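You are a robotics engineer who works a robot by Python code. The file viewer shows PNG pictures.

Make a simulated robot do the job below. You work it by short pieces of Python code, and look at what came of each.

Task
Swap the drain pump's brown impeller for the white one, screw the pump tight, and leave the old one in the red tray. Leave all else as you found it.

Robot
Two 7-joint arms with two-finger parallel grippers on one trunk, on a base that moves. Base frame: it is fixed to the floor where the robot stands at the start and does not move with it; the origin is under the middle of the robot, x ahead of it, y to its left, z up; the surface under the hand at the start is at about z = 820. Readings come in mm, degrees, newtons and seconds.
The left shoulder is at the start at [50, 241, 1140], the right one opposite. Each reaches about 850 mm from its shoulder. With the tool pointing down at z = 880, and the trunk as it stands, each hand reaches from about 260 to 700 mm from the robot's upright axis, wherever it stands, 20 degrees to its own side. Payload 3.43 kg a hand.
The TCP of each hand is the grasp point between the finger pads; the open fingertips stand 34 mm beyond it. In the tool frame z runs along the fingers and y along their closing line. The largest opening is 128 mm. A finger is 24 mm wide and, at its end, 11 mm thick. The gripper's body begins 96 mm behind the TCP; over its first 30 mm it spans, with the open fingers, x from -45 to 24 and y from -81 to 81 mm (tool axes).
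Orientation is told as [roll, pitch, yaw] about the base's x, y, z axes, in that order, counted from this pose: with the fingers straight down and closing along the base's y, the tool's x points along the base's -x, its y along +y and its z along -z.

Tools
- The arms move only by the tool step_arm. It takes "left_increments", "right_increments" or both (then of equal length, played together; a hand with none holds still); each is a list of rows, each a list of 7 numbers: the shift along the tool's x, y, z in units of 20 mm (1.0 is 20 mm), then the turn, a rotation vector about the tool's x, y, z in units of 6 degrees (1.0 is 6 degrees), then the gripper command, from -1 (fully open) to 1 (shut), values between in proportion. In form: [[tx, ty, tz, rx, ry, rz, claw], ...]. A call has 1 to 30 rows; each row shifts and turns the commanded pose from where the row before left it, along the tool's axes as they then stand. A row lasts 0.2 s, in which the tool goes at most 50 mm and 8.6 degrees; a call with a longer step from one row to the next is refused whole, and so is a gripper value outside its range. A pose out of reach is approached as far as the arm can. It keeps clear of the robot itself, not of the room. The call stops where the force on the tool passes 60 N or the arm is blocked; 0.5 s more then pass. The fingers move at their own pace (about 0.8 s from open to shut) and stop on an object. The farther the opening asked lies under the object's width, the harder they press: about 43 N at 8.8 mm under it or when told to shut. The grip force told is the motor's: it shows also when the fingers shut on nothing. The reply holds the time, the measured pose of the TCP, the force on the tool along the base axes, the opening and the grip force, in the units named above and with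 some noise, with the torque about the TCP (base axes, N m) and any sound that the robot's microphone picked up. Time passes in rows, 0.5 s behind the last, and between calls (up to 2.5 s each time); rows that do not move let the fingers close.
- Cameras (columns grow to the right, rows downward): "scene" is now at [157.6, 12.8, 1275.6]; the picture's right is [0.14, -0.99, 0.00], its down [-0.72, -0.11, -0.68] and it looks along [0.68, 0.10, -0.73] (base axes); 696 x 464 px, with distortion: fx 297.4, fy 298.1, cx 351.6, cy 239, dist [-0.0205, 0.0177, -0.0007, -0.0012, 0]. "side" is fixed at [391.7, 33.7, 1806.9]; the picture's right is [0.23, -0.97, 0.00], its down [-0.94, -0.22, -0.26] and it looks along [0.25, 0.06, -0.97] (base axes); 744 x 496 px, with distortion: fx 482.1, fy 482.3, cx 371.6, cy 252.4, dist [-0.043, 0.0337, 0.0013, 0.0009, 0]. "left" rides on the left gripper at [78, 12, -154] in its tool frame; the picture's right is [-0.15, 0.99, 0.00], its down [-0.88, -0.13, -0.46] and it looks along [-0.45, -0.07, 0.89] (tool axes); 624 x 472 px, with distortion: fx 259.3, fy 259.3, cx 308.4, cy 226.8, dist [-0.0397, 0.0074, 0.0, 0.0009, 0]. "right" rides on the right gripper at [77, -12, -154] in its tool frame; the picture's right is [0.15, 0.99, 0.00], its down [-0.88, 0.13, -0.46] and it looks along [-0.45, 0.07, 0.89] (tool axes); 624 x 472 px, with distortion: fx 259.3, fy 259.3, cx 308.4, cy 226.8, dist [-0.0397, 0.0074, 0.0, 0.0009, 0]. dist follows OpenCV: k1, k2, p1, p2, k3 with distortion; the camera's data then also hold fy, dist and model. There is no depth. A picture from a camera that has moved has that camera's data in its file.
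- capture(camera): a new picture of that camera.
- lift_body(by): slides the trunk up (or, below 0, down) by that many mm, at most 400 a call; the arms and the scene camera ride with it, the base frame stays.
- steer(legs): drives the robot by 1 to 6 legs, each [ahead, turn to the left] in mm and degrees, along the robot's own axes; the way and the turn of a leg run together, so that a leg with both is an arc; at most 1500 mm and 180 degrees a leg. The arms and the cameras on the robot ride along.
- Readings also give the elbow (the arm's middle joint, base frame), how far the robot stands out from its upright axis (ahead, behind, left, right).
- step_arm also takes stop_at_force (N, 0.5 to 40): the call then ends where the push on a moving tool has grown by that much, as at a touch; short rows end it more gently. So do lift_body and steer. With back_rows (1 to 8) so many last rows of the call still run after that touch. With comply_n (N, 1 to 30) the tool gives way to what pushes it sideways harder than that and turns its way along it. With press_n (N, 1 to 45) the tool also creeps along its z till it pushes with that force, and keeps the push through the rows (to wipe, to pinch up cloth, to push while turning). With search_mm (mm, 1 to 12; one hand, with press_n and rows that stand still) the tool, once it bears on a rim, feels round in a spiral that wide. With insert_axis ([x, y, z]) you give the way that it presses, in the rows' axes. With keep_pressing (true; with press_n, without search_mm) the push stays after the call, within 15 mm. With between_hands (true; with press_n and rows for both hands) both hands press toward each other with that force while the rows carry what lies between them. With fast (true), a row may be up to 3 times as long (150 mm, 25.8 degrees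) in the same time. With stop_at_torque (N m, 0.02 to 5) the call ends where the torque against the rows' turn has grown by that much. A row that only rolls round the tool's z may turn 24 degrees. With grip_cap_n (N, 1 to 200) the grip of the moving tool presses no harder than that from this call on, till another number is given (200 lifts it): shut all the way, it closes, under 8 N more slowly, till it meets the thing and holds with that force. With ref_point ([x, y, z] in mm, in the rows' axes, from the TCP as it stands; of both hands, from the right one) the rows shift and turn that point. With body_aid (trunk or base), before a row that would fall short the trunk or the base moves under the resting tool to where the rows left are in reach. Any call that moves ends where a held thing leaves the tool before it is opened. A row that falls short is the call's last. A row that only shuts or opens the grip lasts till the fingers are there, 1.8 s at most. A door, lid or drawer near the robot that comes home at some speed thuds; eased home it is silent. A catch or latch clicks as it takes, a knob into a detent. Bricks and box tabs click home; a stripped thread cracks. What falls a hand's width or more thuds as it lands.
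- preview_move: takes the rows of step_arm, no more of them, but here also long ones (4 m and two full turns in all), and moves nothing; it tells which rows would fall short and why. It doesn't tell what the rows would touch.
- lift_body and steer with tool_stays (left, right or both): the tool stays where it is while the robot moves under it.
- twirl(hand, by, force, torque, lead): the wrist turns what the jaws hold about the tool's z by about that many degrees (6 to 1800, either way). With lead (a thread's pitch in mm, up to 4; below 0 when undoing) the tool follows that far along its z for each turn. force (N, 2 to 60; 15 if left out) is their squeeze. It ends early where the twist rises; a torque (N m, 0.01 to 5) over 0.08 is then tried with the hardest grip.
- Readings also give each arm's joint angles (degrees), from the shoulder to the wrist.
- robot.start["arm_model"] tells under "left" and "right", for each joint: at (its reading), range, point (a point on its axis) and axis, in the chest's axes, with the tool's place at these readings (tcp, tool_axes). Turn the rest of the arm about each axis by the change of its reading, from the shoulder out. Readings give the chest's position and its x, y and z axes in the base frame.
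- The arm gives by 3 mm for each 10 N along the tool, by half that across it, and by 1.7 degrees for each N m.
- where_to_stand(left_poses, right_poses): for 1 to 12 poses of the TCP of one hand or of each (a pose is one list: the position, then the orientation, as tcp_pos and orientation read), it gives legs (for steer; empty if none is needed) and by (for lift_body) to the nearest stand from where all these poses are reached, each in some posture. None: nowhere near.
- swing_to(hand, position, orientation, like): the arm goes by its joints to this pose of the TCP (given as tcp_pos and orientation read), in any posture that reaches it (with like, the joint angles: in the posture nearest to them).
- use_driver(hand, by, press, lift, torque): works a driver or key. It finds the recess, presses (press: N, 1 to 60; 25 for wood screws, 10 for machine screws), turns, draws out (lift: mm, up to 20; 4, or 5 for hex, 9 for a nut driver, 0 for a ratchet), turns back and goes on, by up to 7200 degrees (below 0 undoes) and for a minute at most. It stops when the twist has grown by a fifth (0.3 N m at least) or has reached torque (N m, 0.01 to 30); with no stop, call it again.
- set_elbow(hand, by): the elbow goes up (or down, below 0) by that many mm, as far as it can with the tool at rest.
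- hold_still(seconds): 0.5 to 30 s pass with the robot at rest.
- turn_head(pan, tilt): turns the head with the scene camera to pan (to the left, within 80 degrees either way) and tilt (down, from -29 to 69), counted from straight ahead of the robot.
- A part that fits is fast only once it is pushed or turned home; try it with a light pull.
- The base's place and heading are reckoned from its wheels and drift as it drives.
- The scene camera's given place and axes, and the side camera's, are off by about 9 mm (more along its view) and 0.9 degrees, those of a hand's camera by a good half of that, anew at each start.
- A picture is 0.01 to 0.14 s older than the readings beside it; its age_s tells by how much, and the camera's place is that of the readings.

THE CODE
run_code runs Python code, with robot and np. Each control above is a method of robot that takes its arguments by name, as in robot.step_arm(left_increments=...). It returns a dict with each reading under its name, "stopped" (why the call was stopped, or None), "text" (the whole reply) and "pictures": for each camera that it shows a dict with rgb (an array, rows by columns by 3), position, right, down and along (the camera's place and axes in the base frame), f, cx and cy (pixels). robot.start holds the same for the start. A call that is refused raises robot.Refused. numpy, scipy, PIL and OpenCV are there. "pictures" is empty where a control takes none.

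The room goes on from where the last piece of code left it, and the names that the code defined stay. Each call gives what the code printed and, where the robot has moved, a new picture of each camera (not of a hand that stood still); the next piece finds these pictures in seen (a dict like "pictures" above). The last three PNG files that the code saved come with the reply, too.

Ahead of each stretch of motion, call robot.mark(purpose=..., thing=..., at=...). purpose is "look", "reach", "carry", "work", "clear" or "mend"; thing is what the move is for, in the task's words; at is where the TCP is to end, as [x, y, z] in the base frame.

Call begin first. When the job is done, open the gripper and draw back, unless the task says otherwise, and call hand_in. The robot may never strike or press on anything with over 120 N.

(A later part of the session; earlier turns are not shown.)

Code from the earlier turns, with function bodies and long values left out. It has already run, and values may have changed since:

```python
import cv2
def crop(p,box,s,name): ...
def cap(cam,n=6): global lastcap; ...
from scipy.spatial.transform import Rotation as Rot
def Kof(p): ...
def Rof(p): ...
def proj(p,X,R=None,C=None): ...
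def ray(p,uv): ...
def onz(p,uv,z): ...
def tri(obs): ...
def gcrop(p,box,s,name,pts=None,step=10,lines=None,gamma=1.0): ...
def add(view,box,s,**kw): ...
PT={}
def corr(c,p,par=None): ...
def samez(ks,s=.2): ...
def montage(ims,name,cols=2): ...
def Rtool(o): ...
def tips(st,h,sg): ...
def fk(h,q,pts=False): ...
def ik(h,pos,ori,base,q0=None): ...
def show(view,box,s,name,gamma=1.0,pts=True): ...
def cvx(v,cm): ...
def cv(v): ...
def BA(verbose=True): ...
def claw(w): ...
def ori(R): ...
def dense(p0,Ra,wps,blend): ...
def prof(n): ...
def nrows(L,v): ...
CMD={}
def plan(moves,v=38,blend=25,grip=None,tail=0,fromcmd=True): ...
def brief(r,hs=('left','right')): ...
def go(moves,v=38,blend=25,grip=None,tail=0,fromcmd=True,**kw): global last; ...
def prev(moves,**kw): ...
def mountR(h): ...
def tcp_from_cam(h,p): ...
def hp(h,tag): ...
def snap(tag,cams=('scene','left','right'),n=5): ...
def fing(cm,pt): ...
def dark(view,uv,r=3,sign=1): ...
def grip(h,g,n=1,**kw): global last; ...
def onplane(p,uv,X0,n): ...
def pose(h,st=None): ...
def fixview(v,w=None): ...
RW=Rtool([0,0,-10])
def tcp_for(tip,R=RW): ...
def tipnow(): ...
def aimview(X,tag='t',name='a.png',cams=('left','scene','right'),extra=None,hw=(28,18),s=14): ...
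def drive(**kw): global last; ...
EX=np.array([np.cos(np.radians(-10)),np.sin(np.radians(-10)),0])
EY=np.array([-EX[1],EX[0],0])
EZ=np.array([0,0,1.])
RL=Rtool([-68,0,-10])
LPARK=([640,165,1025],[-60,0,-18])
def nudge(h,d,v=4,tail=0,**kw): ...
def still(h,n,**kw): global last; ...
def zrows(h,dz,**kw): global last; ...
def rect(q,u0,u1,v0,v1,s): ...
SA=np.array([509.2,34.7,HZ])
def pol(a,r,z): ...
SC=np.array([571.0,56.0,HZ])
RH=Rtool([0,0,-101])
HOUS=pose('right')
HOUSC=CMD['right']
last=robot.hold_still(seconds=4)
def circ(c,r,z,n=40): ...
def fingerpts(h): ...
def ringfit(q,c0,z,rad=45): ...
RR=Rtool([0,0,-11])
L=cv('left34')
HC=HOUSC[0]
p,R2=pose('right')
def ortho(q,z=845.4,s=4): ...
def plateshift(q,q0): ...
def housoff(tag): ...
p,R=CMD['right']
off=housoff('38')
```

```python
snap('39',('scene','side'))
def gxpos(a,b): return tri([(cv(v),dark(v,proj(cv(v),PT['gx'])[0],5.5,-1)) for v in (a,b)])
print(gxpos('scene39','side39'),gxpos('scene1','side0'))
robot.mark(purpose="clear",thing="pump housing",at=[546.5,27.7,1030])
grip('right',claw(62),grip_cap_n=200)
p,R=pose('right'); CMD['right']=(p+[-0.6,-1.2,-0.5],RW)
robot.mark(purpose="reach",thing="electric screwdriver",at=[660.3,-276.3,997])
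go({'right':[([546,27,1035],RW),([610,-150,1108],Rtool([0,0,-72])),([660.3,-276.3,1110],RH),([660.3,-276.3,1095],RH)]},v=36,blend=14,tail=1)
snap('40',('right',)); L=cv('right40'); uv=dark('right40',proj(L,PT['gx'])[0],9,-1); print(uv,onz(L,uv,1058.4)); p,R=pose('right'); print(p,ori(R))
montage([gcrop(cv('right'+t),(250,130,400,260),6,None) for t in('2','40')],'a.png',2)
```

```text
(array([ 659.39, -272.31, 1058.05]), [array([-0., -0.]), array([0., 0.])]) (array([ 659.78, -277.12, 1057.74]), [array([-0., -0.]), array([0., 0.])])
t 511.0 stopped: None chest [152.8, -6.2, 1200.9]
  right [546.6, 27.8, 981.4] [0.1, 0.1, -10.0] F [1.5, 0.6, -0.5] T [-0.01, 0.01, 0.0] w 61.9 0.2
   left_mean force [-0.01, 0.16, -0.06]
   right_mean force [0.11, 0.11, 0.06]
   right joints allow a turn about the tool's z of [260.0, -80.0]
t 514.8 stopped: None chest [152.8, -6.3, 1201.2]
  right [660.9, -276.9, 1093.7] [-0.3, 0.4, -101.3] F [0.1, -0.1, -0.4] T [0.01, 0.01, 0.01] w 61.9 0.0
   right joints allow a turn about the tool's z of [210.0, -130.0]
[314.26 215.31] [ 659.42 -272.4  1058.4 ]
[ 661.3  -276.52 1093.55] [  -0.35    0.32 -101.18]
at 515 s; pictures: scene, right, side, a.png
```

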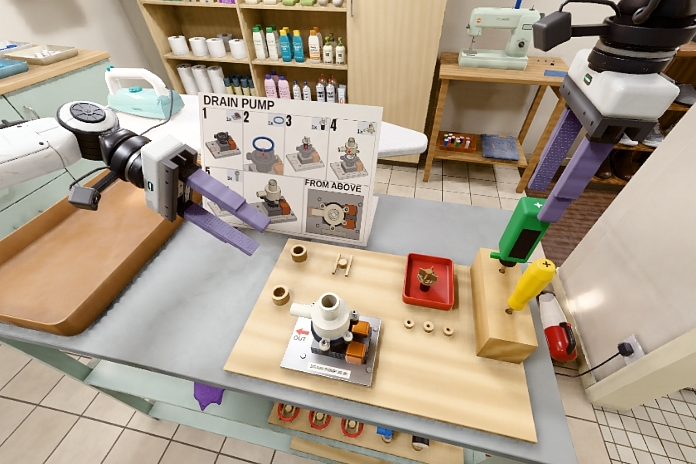

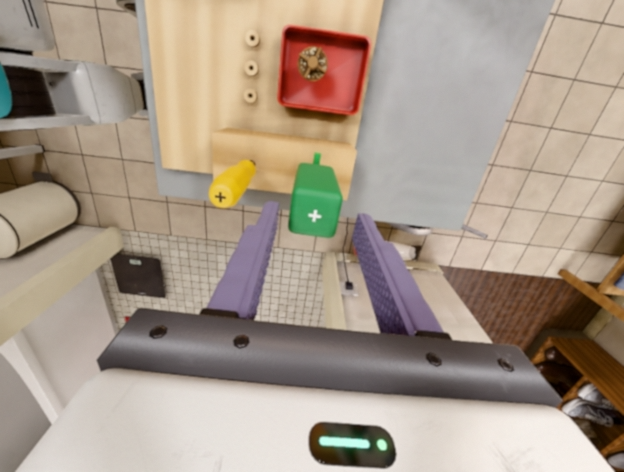

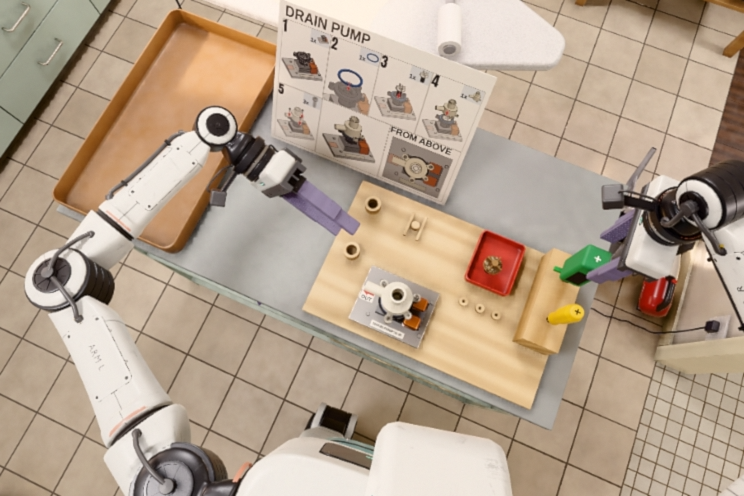

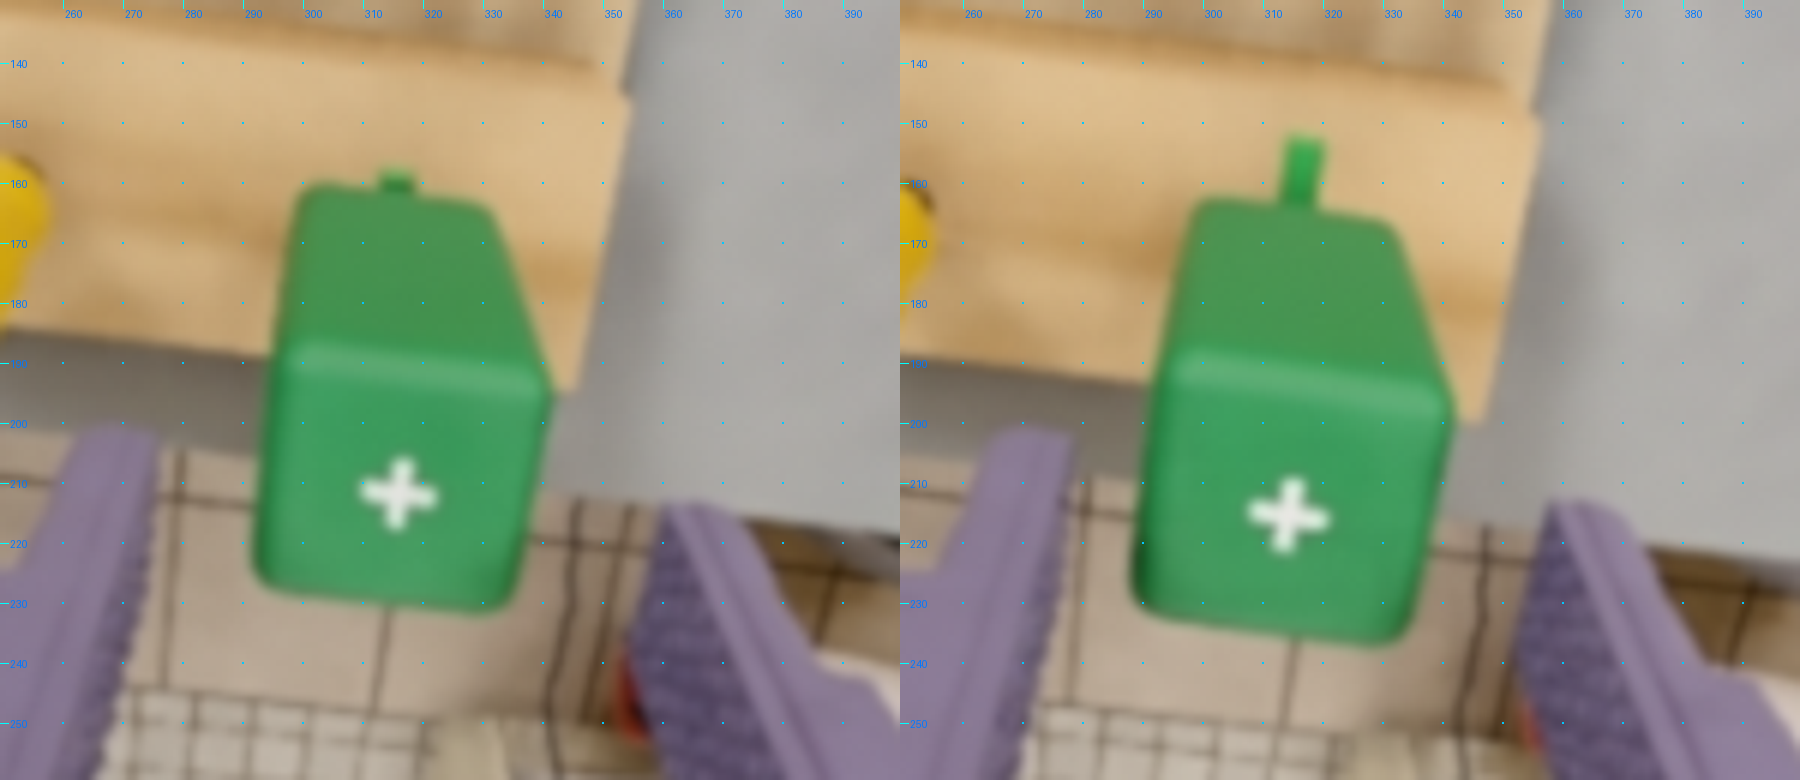

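```python
zd=np.array([0.005,-0.0148,-1]); zd/=np.linalg.norm(zd)
def align(R,z):
    a=np.cross(R[:,2],z); return Rot.from_rotvec(a).as_matrix()@R
Rg=align(RH,zd); pg=np.array([659.9,-273.4,996.8])
pc,Rc=CMD['right']; pa,Ra=pose('right'); dR=Rot.from_rotvec(.6*Rot.from_matrix(Ra@Rc.T).as_rotvec()).as_matrix()
go({'right':[(pg+[0,1,50]-.6*(pa-pc),dR.T@Rg),(pg-.6*(pa-pc),dR.T@Rg)]},v=26)
p,R=pose('right'); print(p,R[:,2]*100)
grip('right',1.0,grip_cap_n=200)
DRV2=pose('right'); print(DRV2[0],DRV2[1][:,2]*100)
snap('41',('right',))
if 40<last['right_grip_width']<43 and last['right_finger_force']>38:
    robot.mark(purpose="carry",thing="electric screwdriver to the pump's front screw",at=[508,34.5,1100])
    pc,Rc=CMD['right']
    go({'right':[(pc-Rc[:,2]*100,Rc),([630,-160,1113],[0,0,-70]),([495,-25,1110],[0,0,-20]),([505,34.5,1104],RW)]},v=32,blend=20,tail=1)
    snap('42'); p,R=pose('right'); print(p,ori(R))
    montage([gcrop(cv('right'+t),(260,150,390,330),5,None) for t in('4','42')],'a.png',2)
    aimview(p+R@[0,0,157.4],name='b.png')
```

```text
t 516.3 stopped: None chest [152.8, -6.2, 1201.2]
  right [660.0, -272.2, 995.1] [0.4, -0.9, -100.8] F [-0.3, 0.9, 0.1] T [0.01, 0.01, 0.0] w 61.9 0.1
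   right joints allow a turn about the tool's z of [210.0, -130.0]
[ 660.  -272.2  995.1] [  0.48  -1.79 -99.98]
t 517.5 stopped: None chest [152.8, -6.2, 1201.1]
  right [659.2, -272.8, 996.3] [0.4, -0.9, -100.8] F [-0.6, 0.0, 0.1] T [-0.02, 0.04, -0.02] w 42.0 43.3
   left_mean force [-0.05, -0.04, -0.1]
   right_mean force [-0.05, -0.17, 0.33]
   right joints allow a turn about the tool's z of [210.0, -130.0]
[ 659.1  -272.58  996.89] [  0.48  -1.87 -99.98]
t 522.1 stopped: None chest [152.3, -6.7, 1202.1]
  right [506.4, 34.7, 1104.5] [0.2, 0.0, -10.1] F [0.5, -0.7, -2.5] T [-0.01, -0.01, 0.01] w 42.0 42.3
   right joints allow a turn about the tool's z of [290.0, -90.0]
[ 506.34   34.83 1104.21] [ 0.22 -0.06 -9.98]
at 522 s; pictures: scene, right, side, a.png, b.png
```

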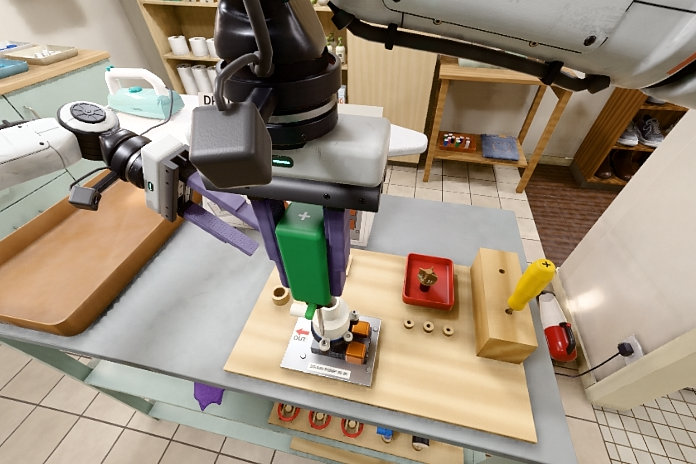

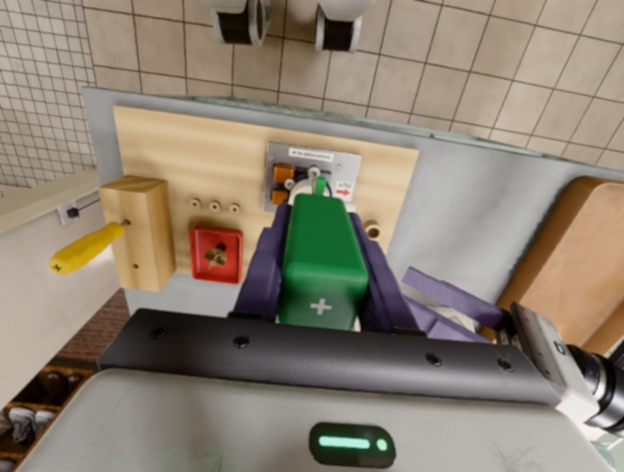

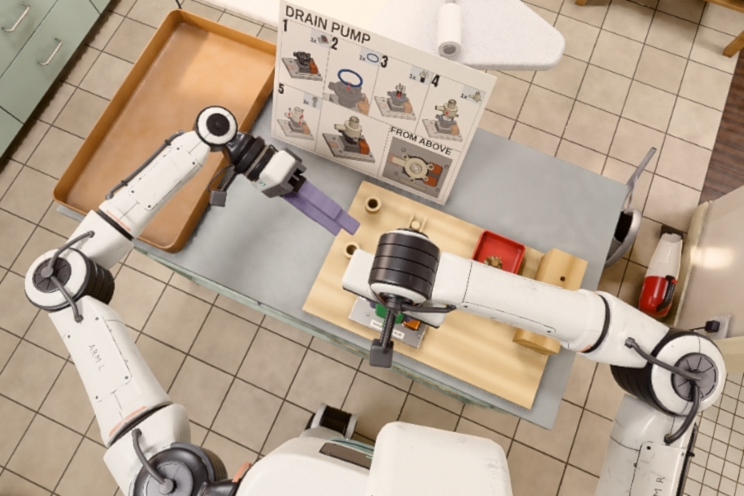

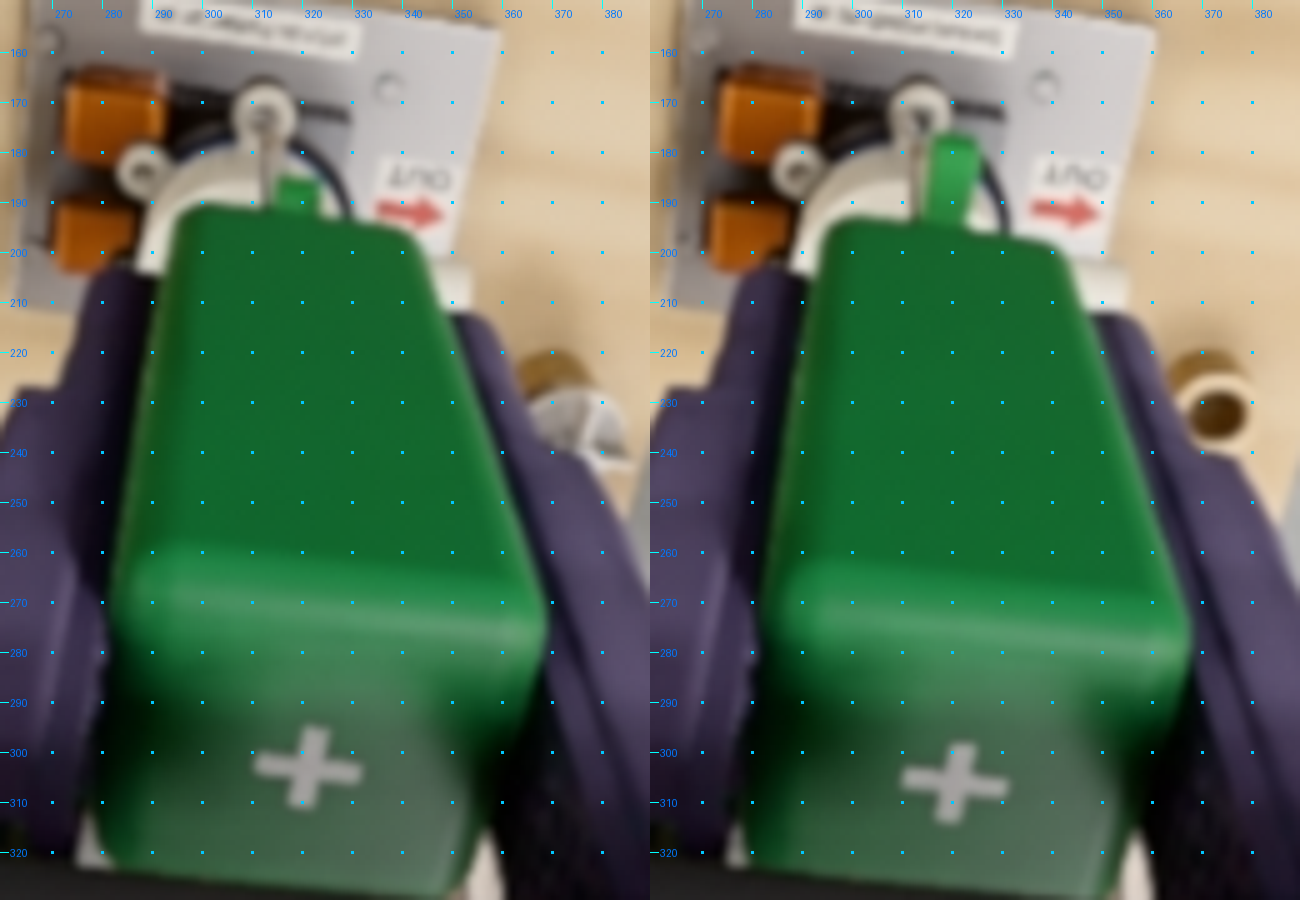

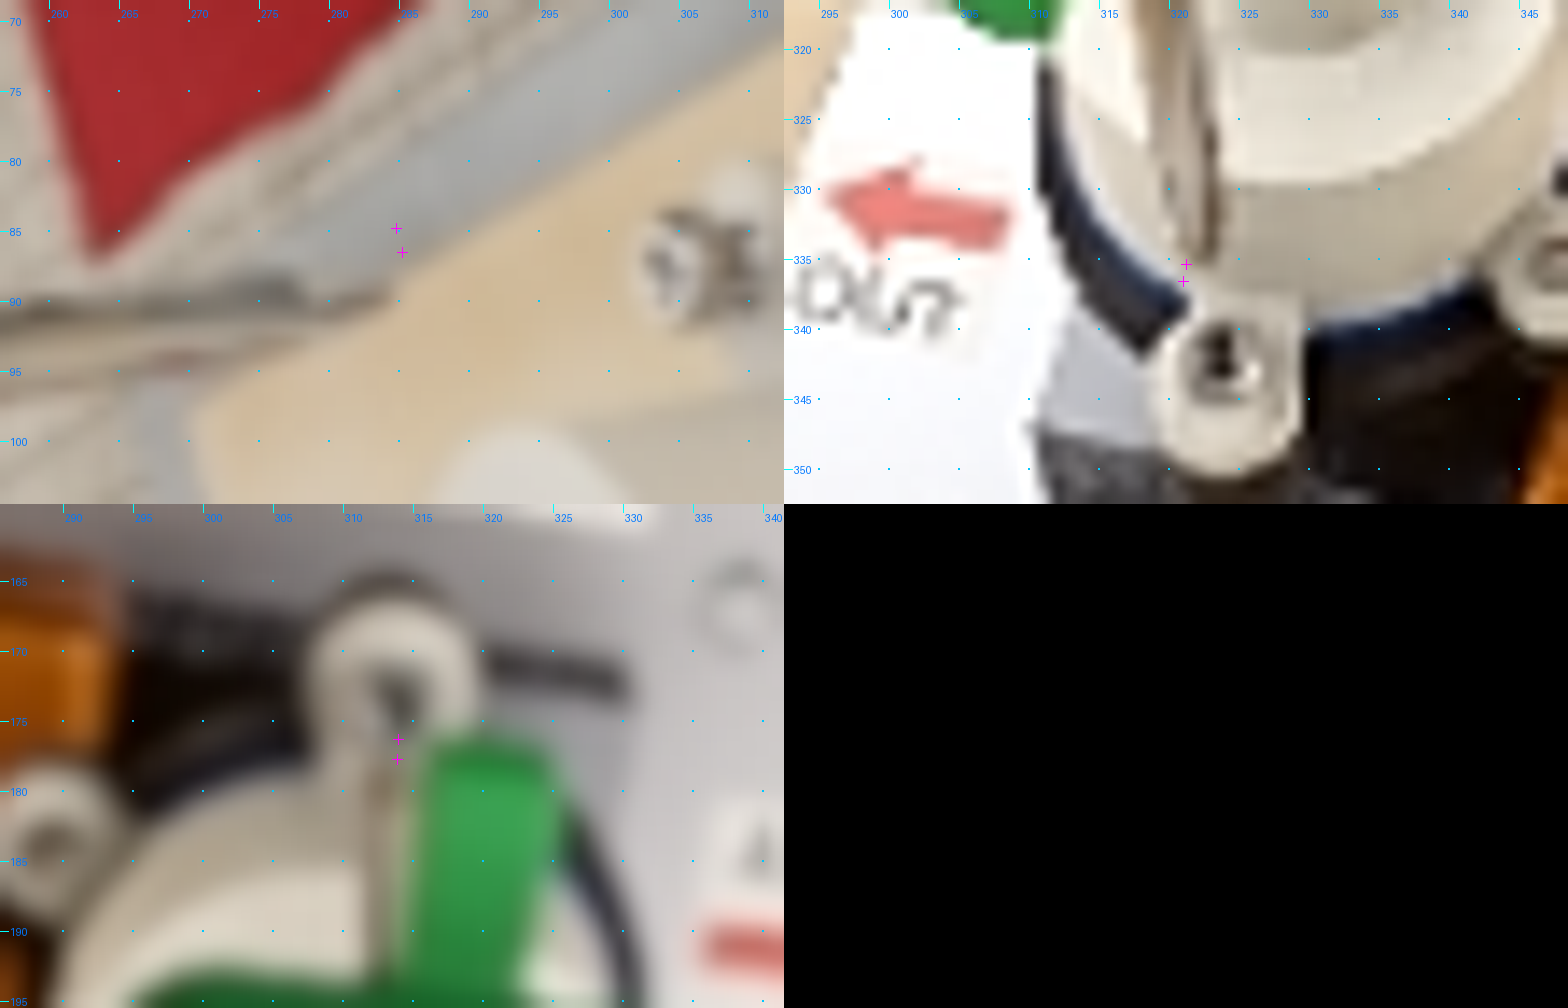

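```python
L,Sc=cv('leftt'),cv('scenet')
tp=tri([(L,(284.8,89.6)),(Sc,(321.9,336.3))]); sa=tri([(L,(303.6,87.6)),(Sc,(323.4,341.5))]); print(tp,sa)
p,R=pose('right'); print(R.T@(tp[0]-sa[0]+[509.2,34.7,923.2]-p))
TIP=np.array([-0.8,-0.4,157.4])
green=p+R@np.array([30.5,-0.3,55.7])
pre=green-EX*(12+7)-RL@np.array([0,0,24])-EZ*2
robot.mark(purpose="reach",thing="driver's direction bar, green end",at=[float(x) for x in pre])
go({'left':[(pre+EY*80-EX*3,RL),(pre,RL)]},v=32,tail=1,grip={'left':1.0},grip_cap_n=200)
snap('43',('left',)); gcrop(cv('left43'),(210,130,420,280),5,'a.png')
```

```text
(array([507.7 ,  33.39, 946.49]), [array([ 0.4, -1.3]), array([ 0.9, -1.5])]) (array([509.68,  33.94, 923.15]), [array([ 0.1, -0.5]), array([ 0.4, -0.6])])
[ -0.83  -1.14 157.67]
t 524.4 stopped: None chest [152.4, -6.6, 1202.1]
  left [462.6, 65.1, 1054.4] [-67.7, -0.1, -10.2] F [-0.3, 0.4, 0.6] T [0.0, 0.03, 0.01] w 0.1 33.3
   left joints allow a turn about the tool's z of [190.0, -160.0]
at 524 s; pictures: scene, left, side, a.png
```

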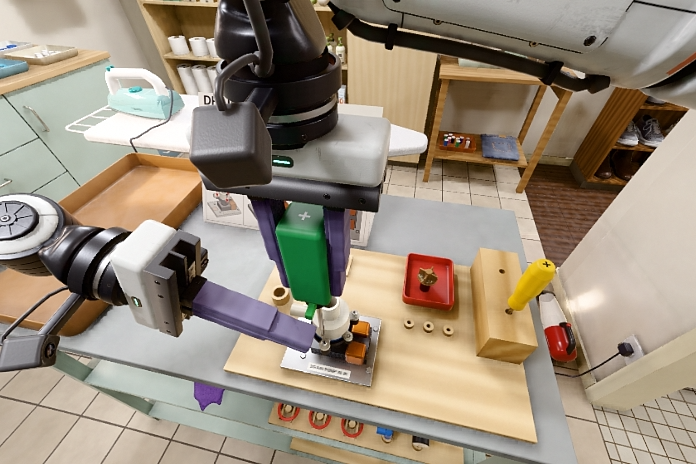

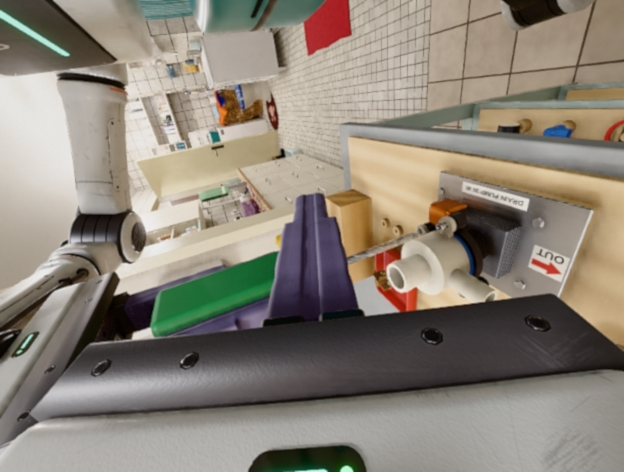

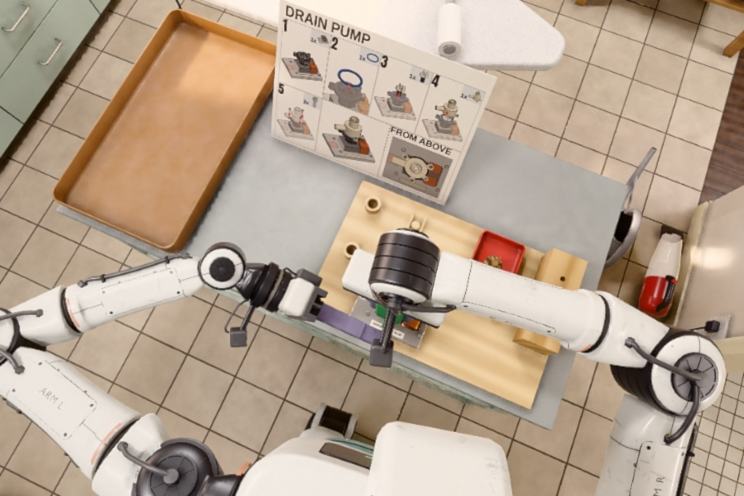

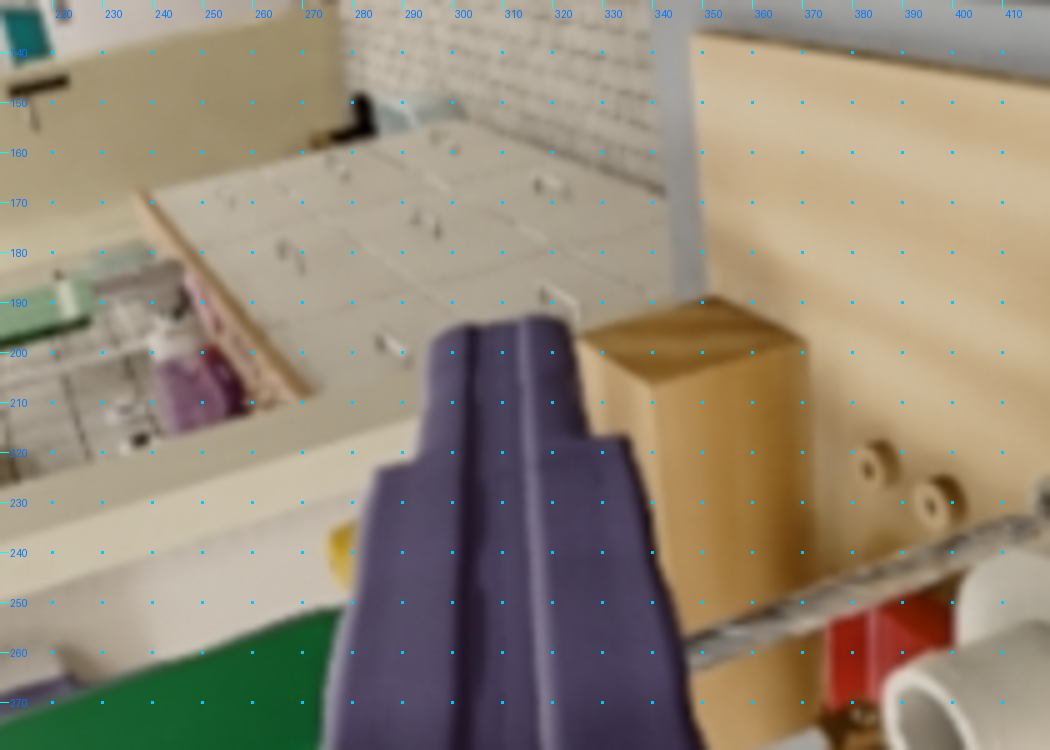

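```python
end=pre+EX*21
robot.mark(purpose="work",thing="push the driver's bar back to tighten",at=[float(x) for x in end])
go({'left':[(end,RL)]},v=3,stop_at_force=8)
snap('44',('right',))
LP2=([622,155,1003],[-65,0,-15])
if 'heard' in last:
    p,R=CMD['left'] if 'left' in CMD else pose('left')
    robot.mark(purpose="clear",thing="left hand from the driver's bar",at=LP2[0])
    go({'left':[(p-EX*14+EY*8,RL),(p-EX*8+EY*95,RL),LP2]},v=32,blend=14)
snap('45'); print(tipnow())
gcrop(cv('left45'),(140,50,360,170),6,'a.png',pts=proj(cv('left45'),[tipnow(),SA+[0,0,5],SC+[0,0,5]]))
```

```text
t 526.6 stopped: None chest [152.9, -6.8, 1199.7]
  left [480.7, 61.1, 1053.9] [-67.7, -0.1, -10.3] F [-3.1, 1.4, 0.1] T [-0.02, 0.05, -0.04] w 0.1 33.3
   left joints allow a turn about the tool's z of [190.0, -170.0]
   heard click
t 529.1 stopped: None chest [152.7, -7.9, 1200.7]
  left [622.6, 156.1, 1002.8] [-64.9, -0.2, -15.0] F [-0.3, -0.3, 0.6] T [-0.01, 0.01, -0.01] w 0.1 33.2
   left joints allow a turn about the tool's z of [180.0, -180.0]
[507.01  34.68 947.8 ]
at 529 s; pictures: scene, left, side, a.png
```

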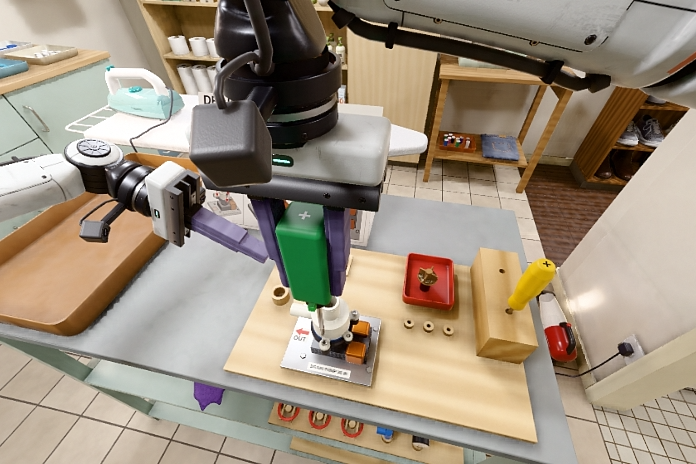

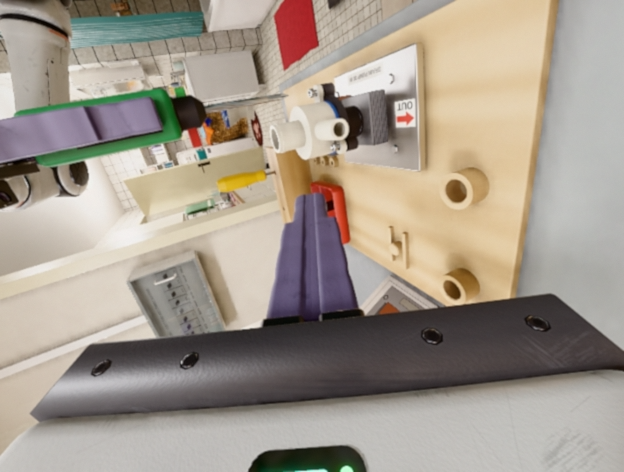

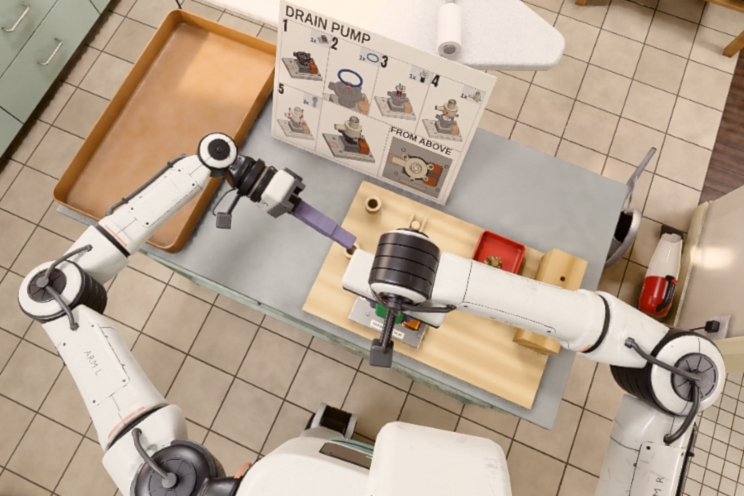

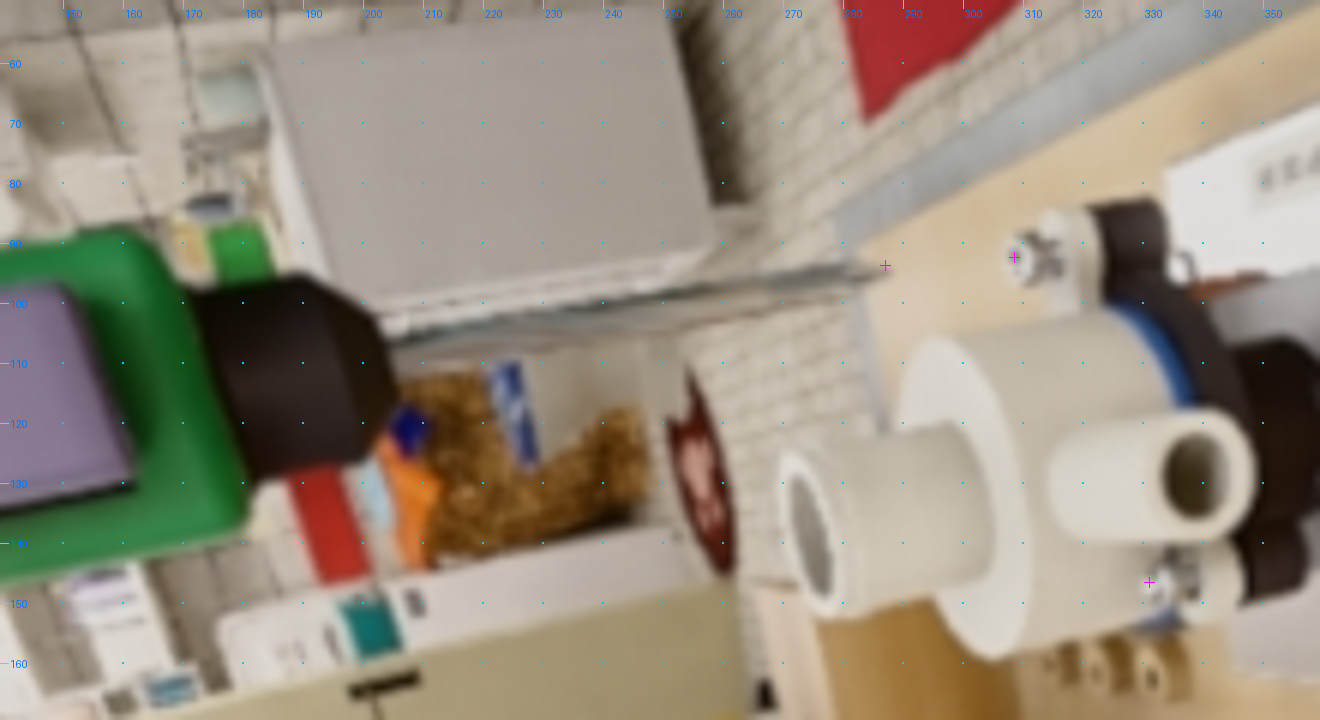

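```python
TIP=np.array([-0.9,-0.6,157.4])
robot.mark(purpose="reach",thing="pump's front screw",at=[float(x) for x in tcp_for(SA+[0,0,10.5])])
OFF=np.array([0.9,0.6,0.6])
go({'right':[(tcp_for(SA+[0,0,10.5]-OFF),RW)]},v=9,tail=1)
print(tipnow()); aimview(SA+[0,0,5])
```

```text
t 530.2 stopped: None chest [152.8, -8.0, 1200.7]
  right [510.5, 34.9, 1085.0] [0.2, 0.1, -10.2] F [0.6, 0.0, -2.7] T [0.0, 0.01, -0.01] w 42.0 43.1
   right joints allow a turn about the tool's z of [290.0, -90.0]
[511.23  34.88 927.6 ]
at 530 s; pictures: scene, right, side, a.png
```

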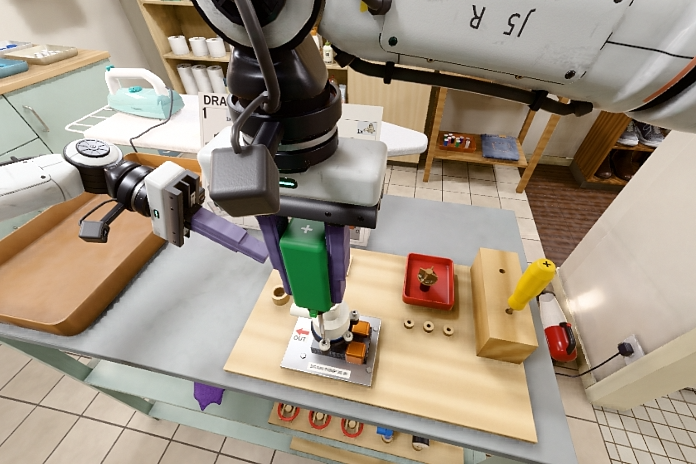

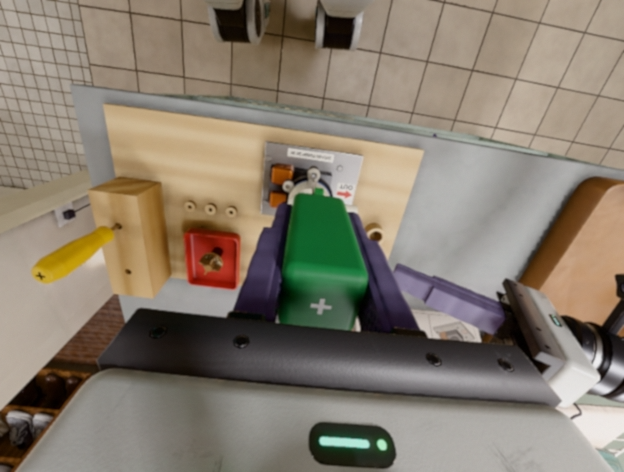

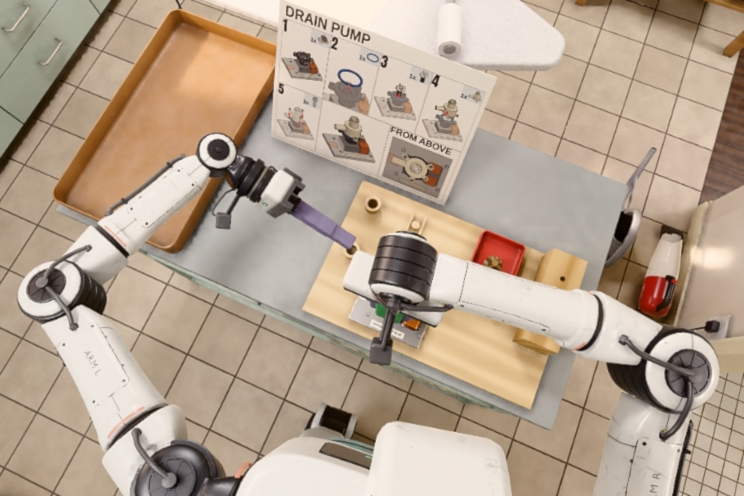

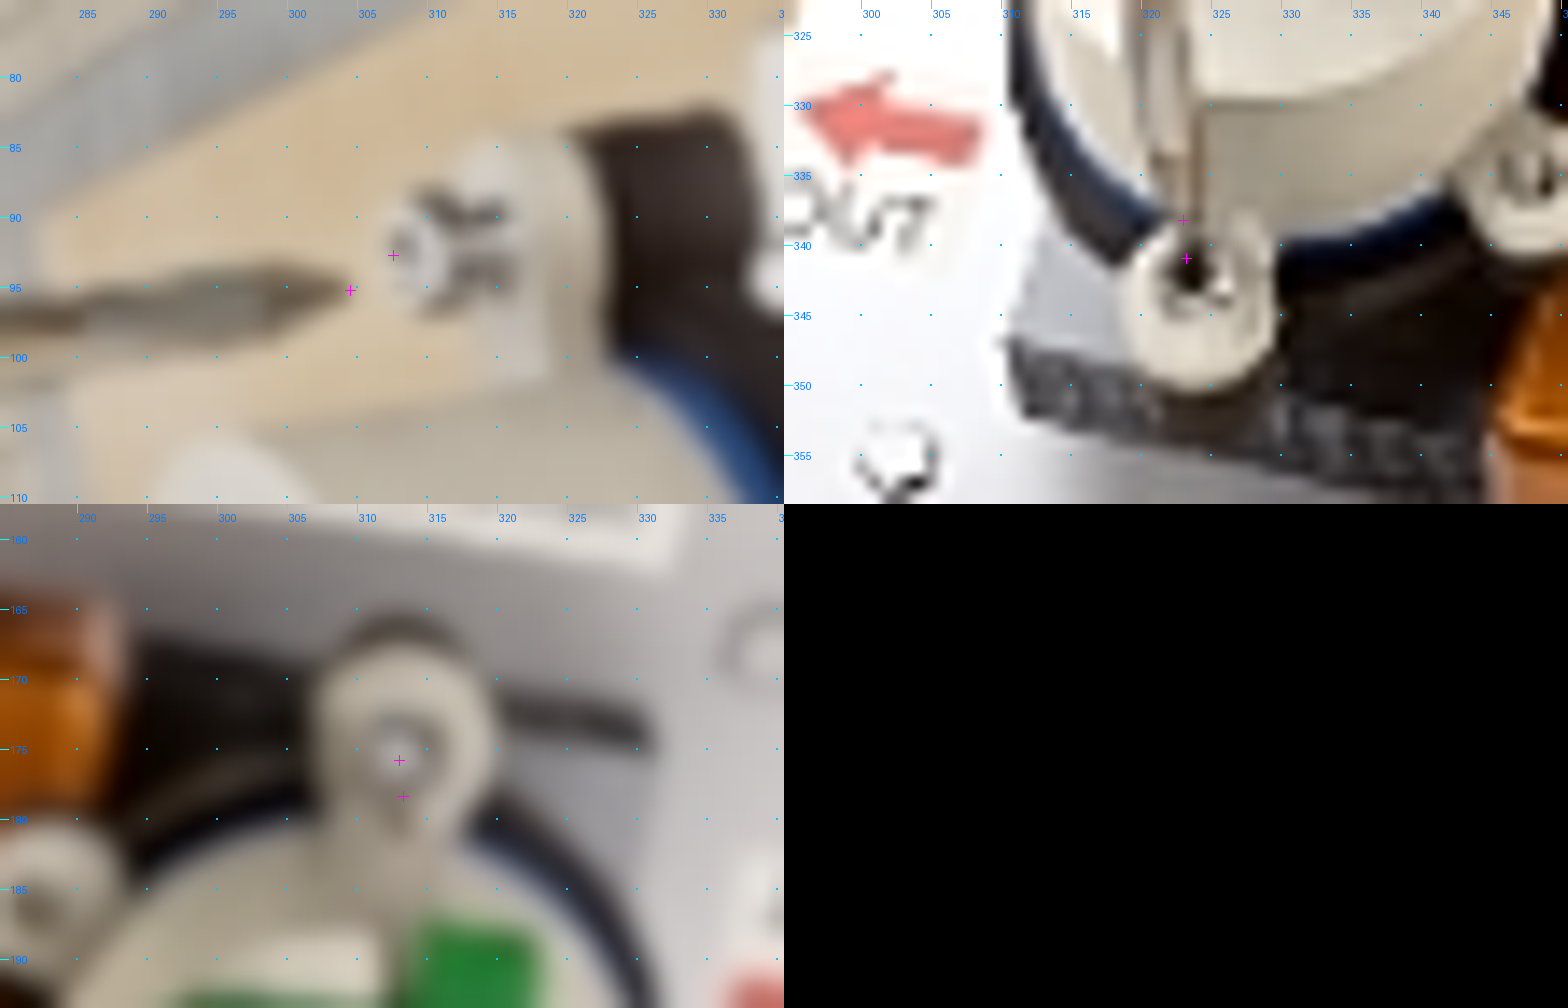

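```python
nudge('right',[-1.4,0,0],tail=1); t=tipnow(); print(t)
if np.linalg.norm((t-SA)[:2])<1.6:
    robot.mark(purpose="work",thing="tighten the pump's front screw",at=[float(x) for x in tcp_for(SA)])
    r=drive(by=7200,press=15,lift=6)
aimview(SA)
```

```text
t 530.7 stopped: None chest [152.7, -8.0, 1200.7]
  right [507.9, 34.6, 1084.7] [0.2, 0.1, -10.2] F [0.5, 0.2, -3.9] T [-0.01, 0.03, 0.0] w 42.0 42.8
   right joints allow a turn about the tool's z of [290.0, -90.0]
[508.7   34.32 927.3 ]
t 553.3 stopped: the twist has grown chest [152.9, -7.9, 1200.7]
  right [509.9, 34.7, 1072.9] [0.3, 0.4, -8.8] F [-0.4, 0.3, -5.5] T [-0.01, 0.0, 0.14] w 42.0 42.9
   heard click
   turned 0.0
tip [509.68  34.8  915.5 ]
at 553 s; pictures: scene, right, side, a.png
```

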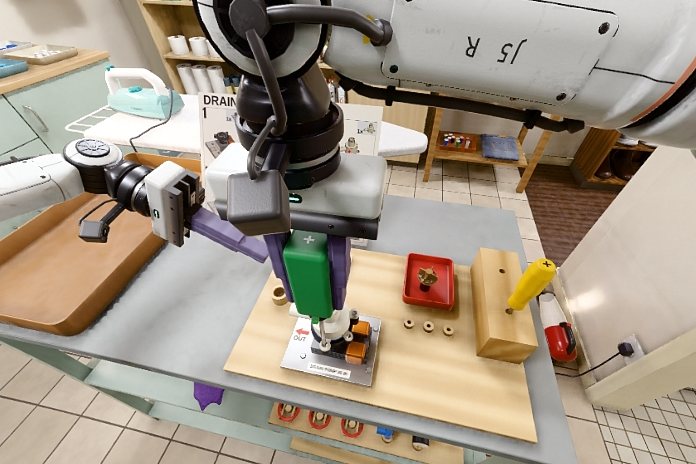

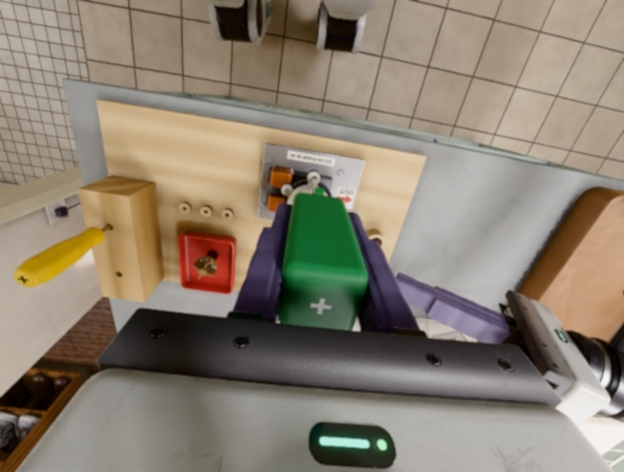

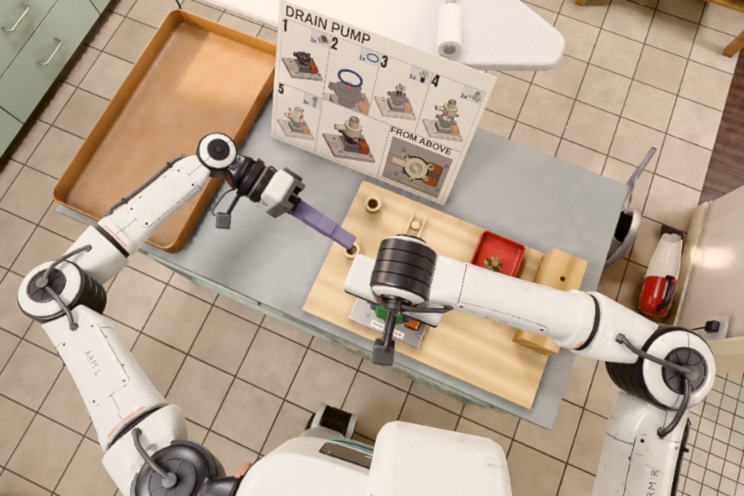

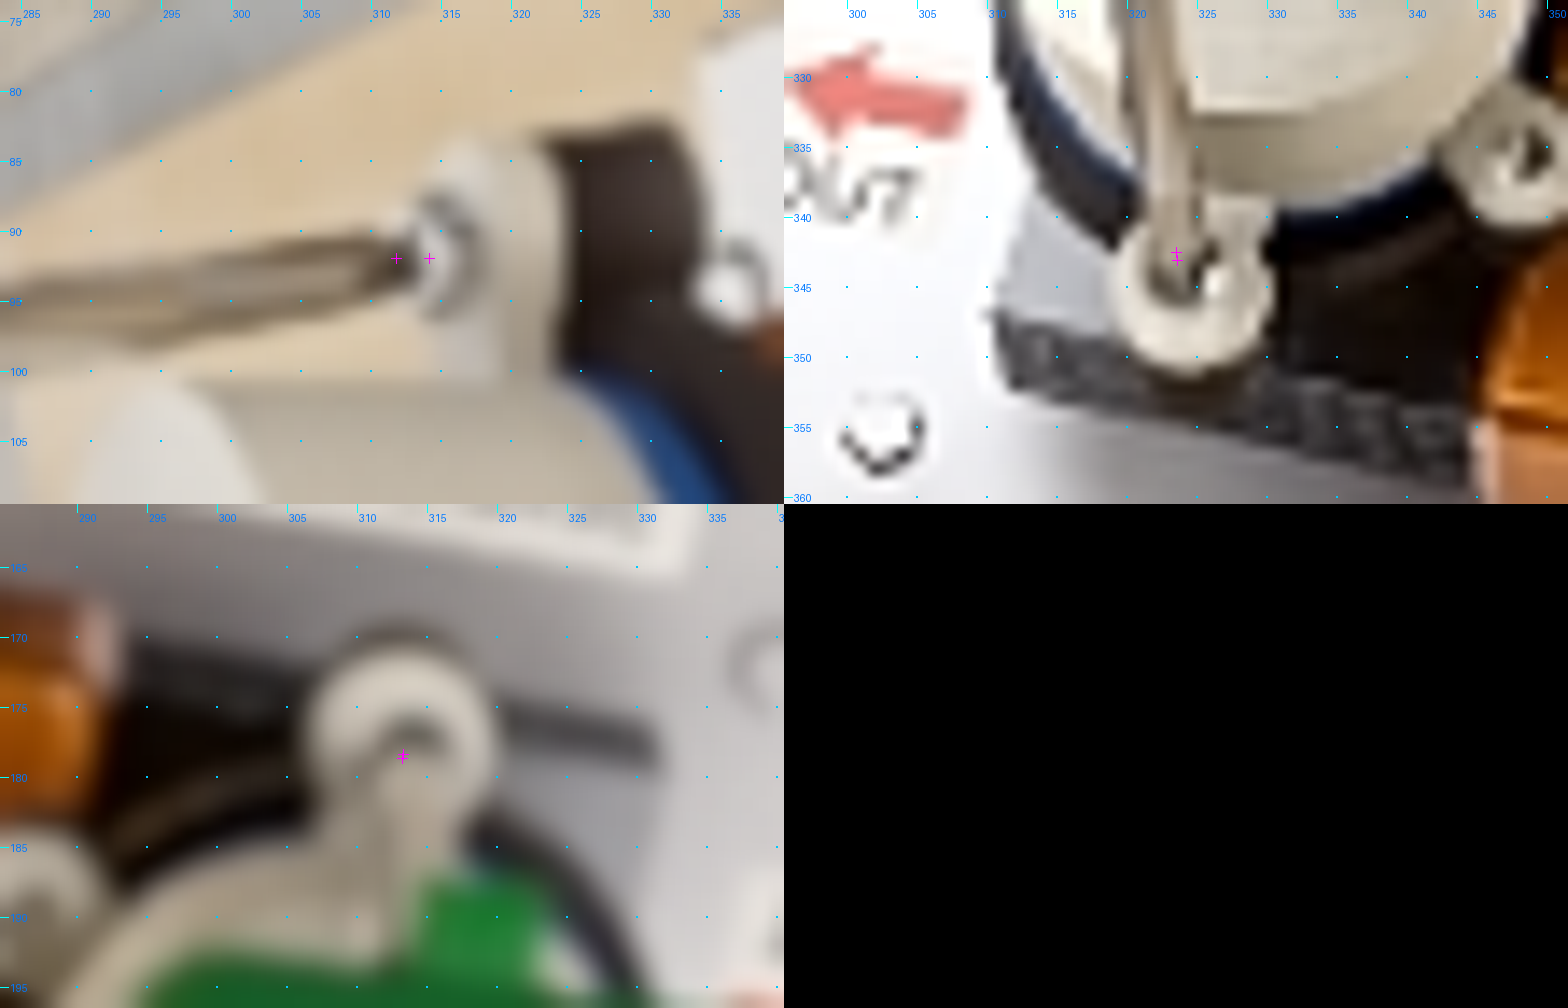

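```python
snap('46')
montage([gcrop(cv('left'+t),(255,70,375,170),7.5,None,gamma=.8) for t in('45','46')]+[gcrop(cv('scene'+t),(288,285,378,360),10,None,gamma=.9) for t in('45','46')],'a.png',2)
```

```text
at 553 s; pictures: a.png
```

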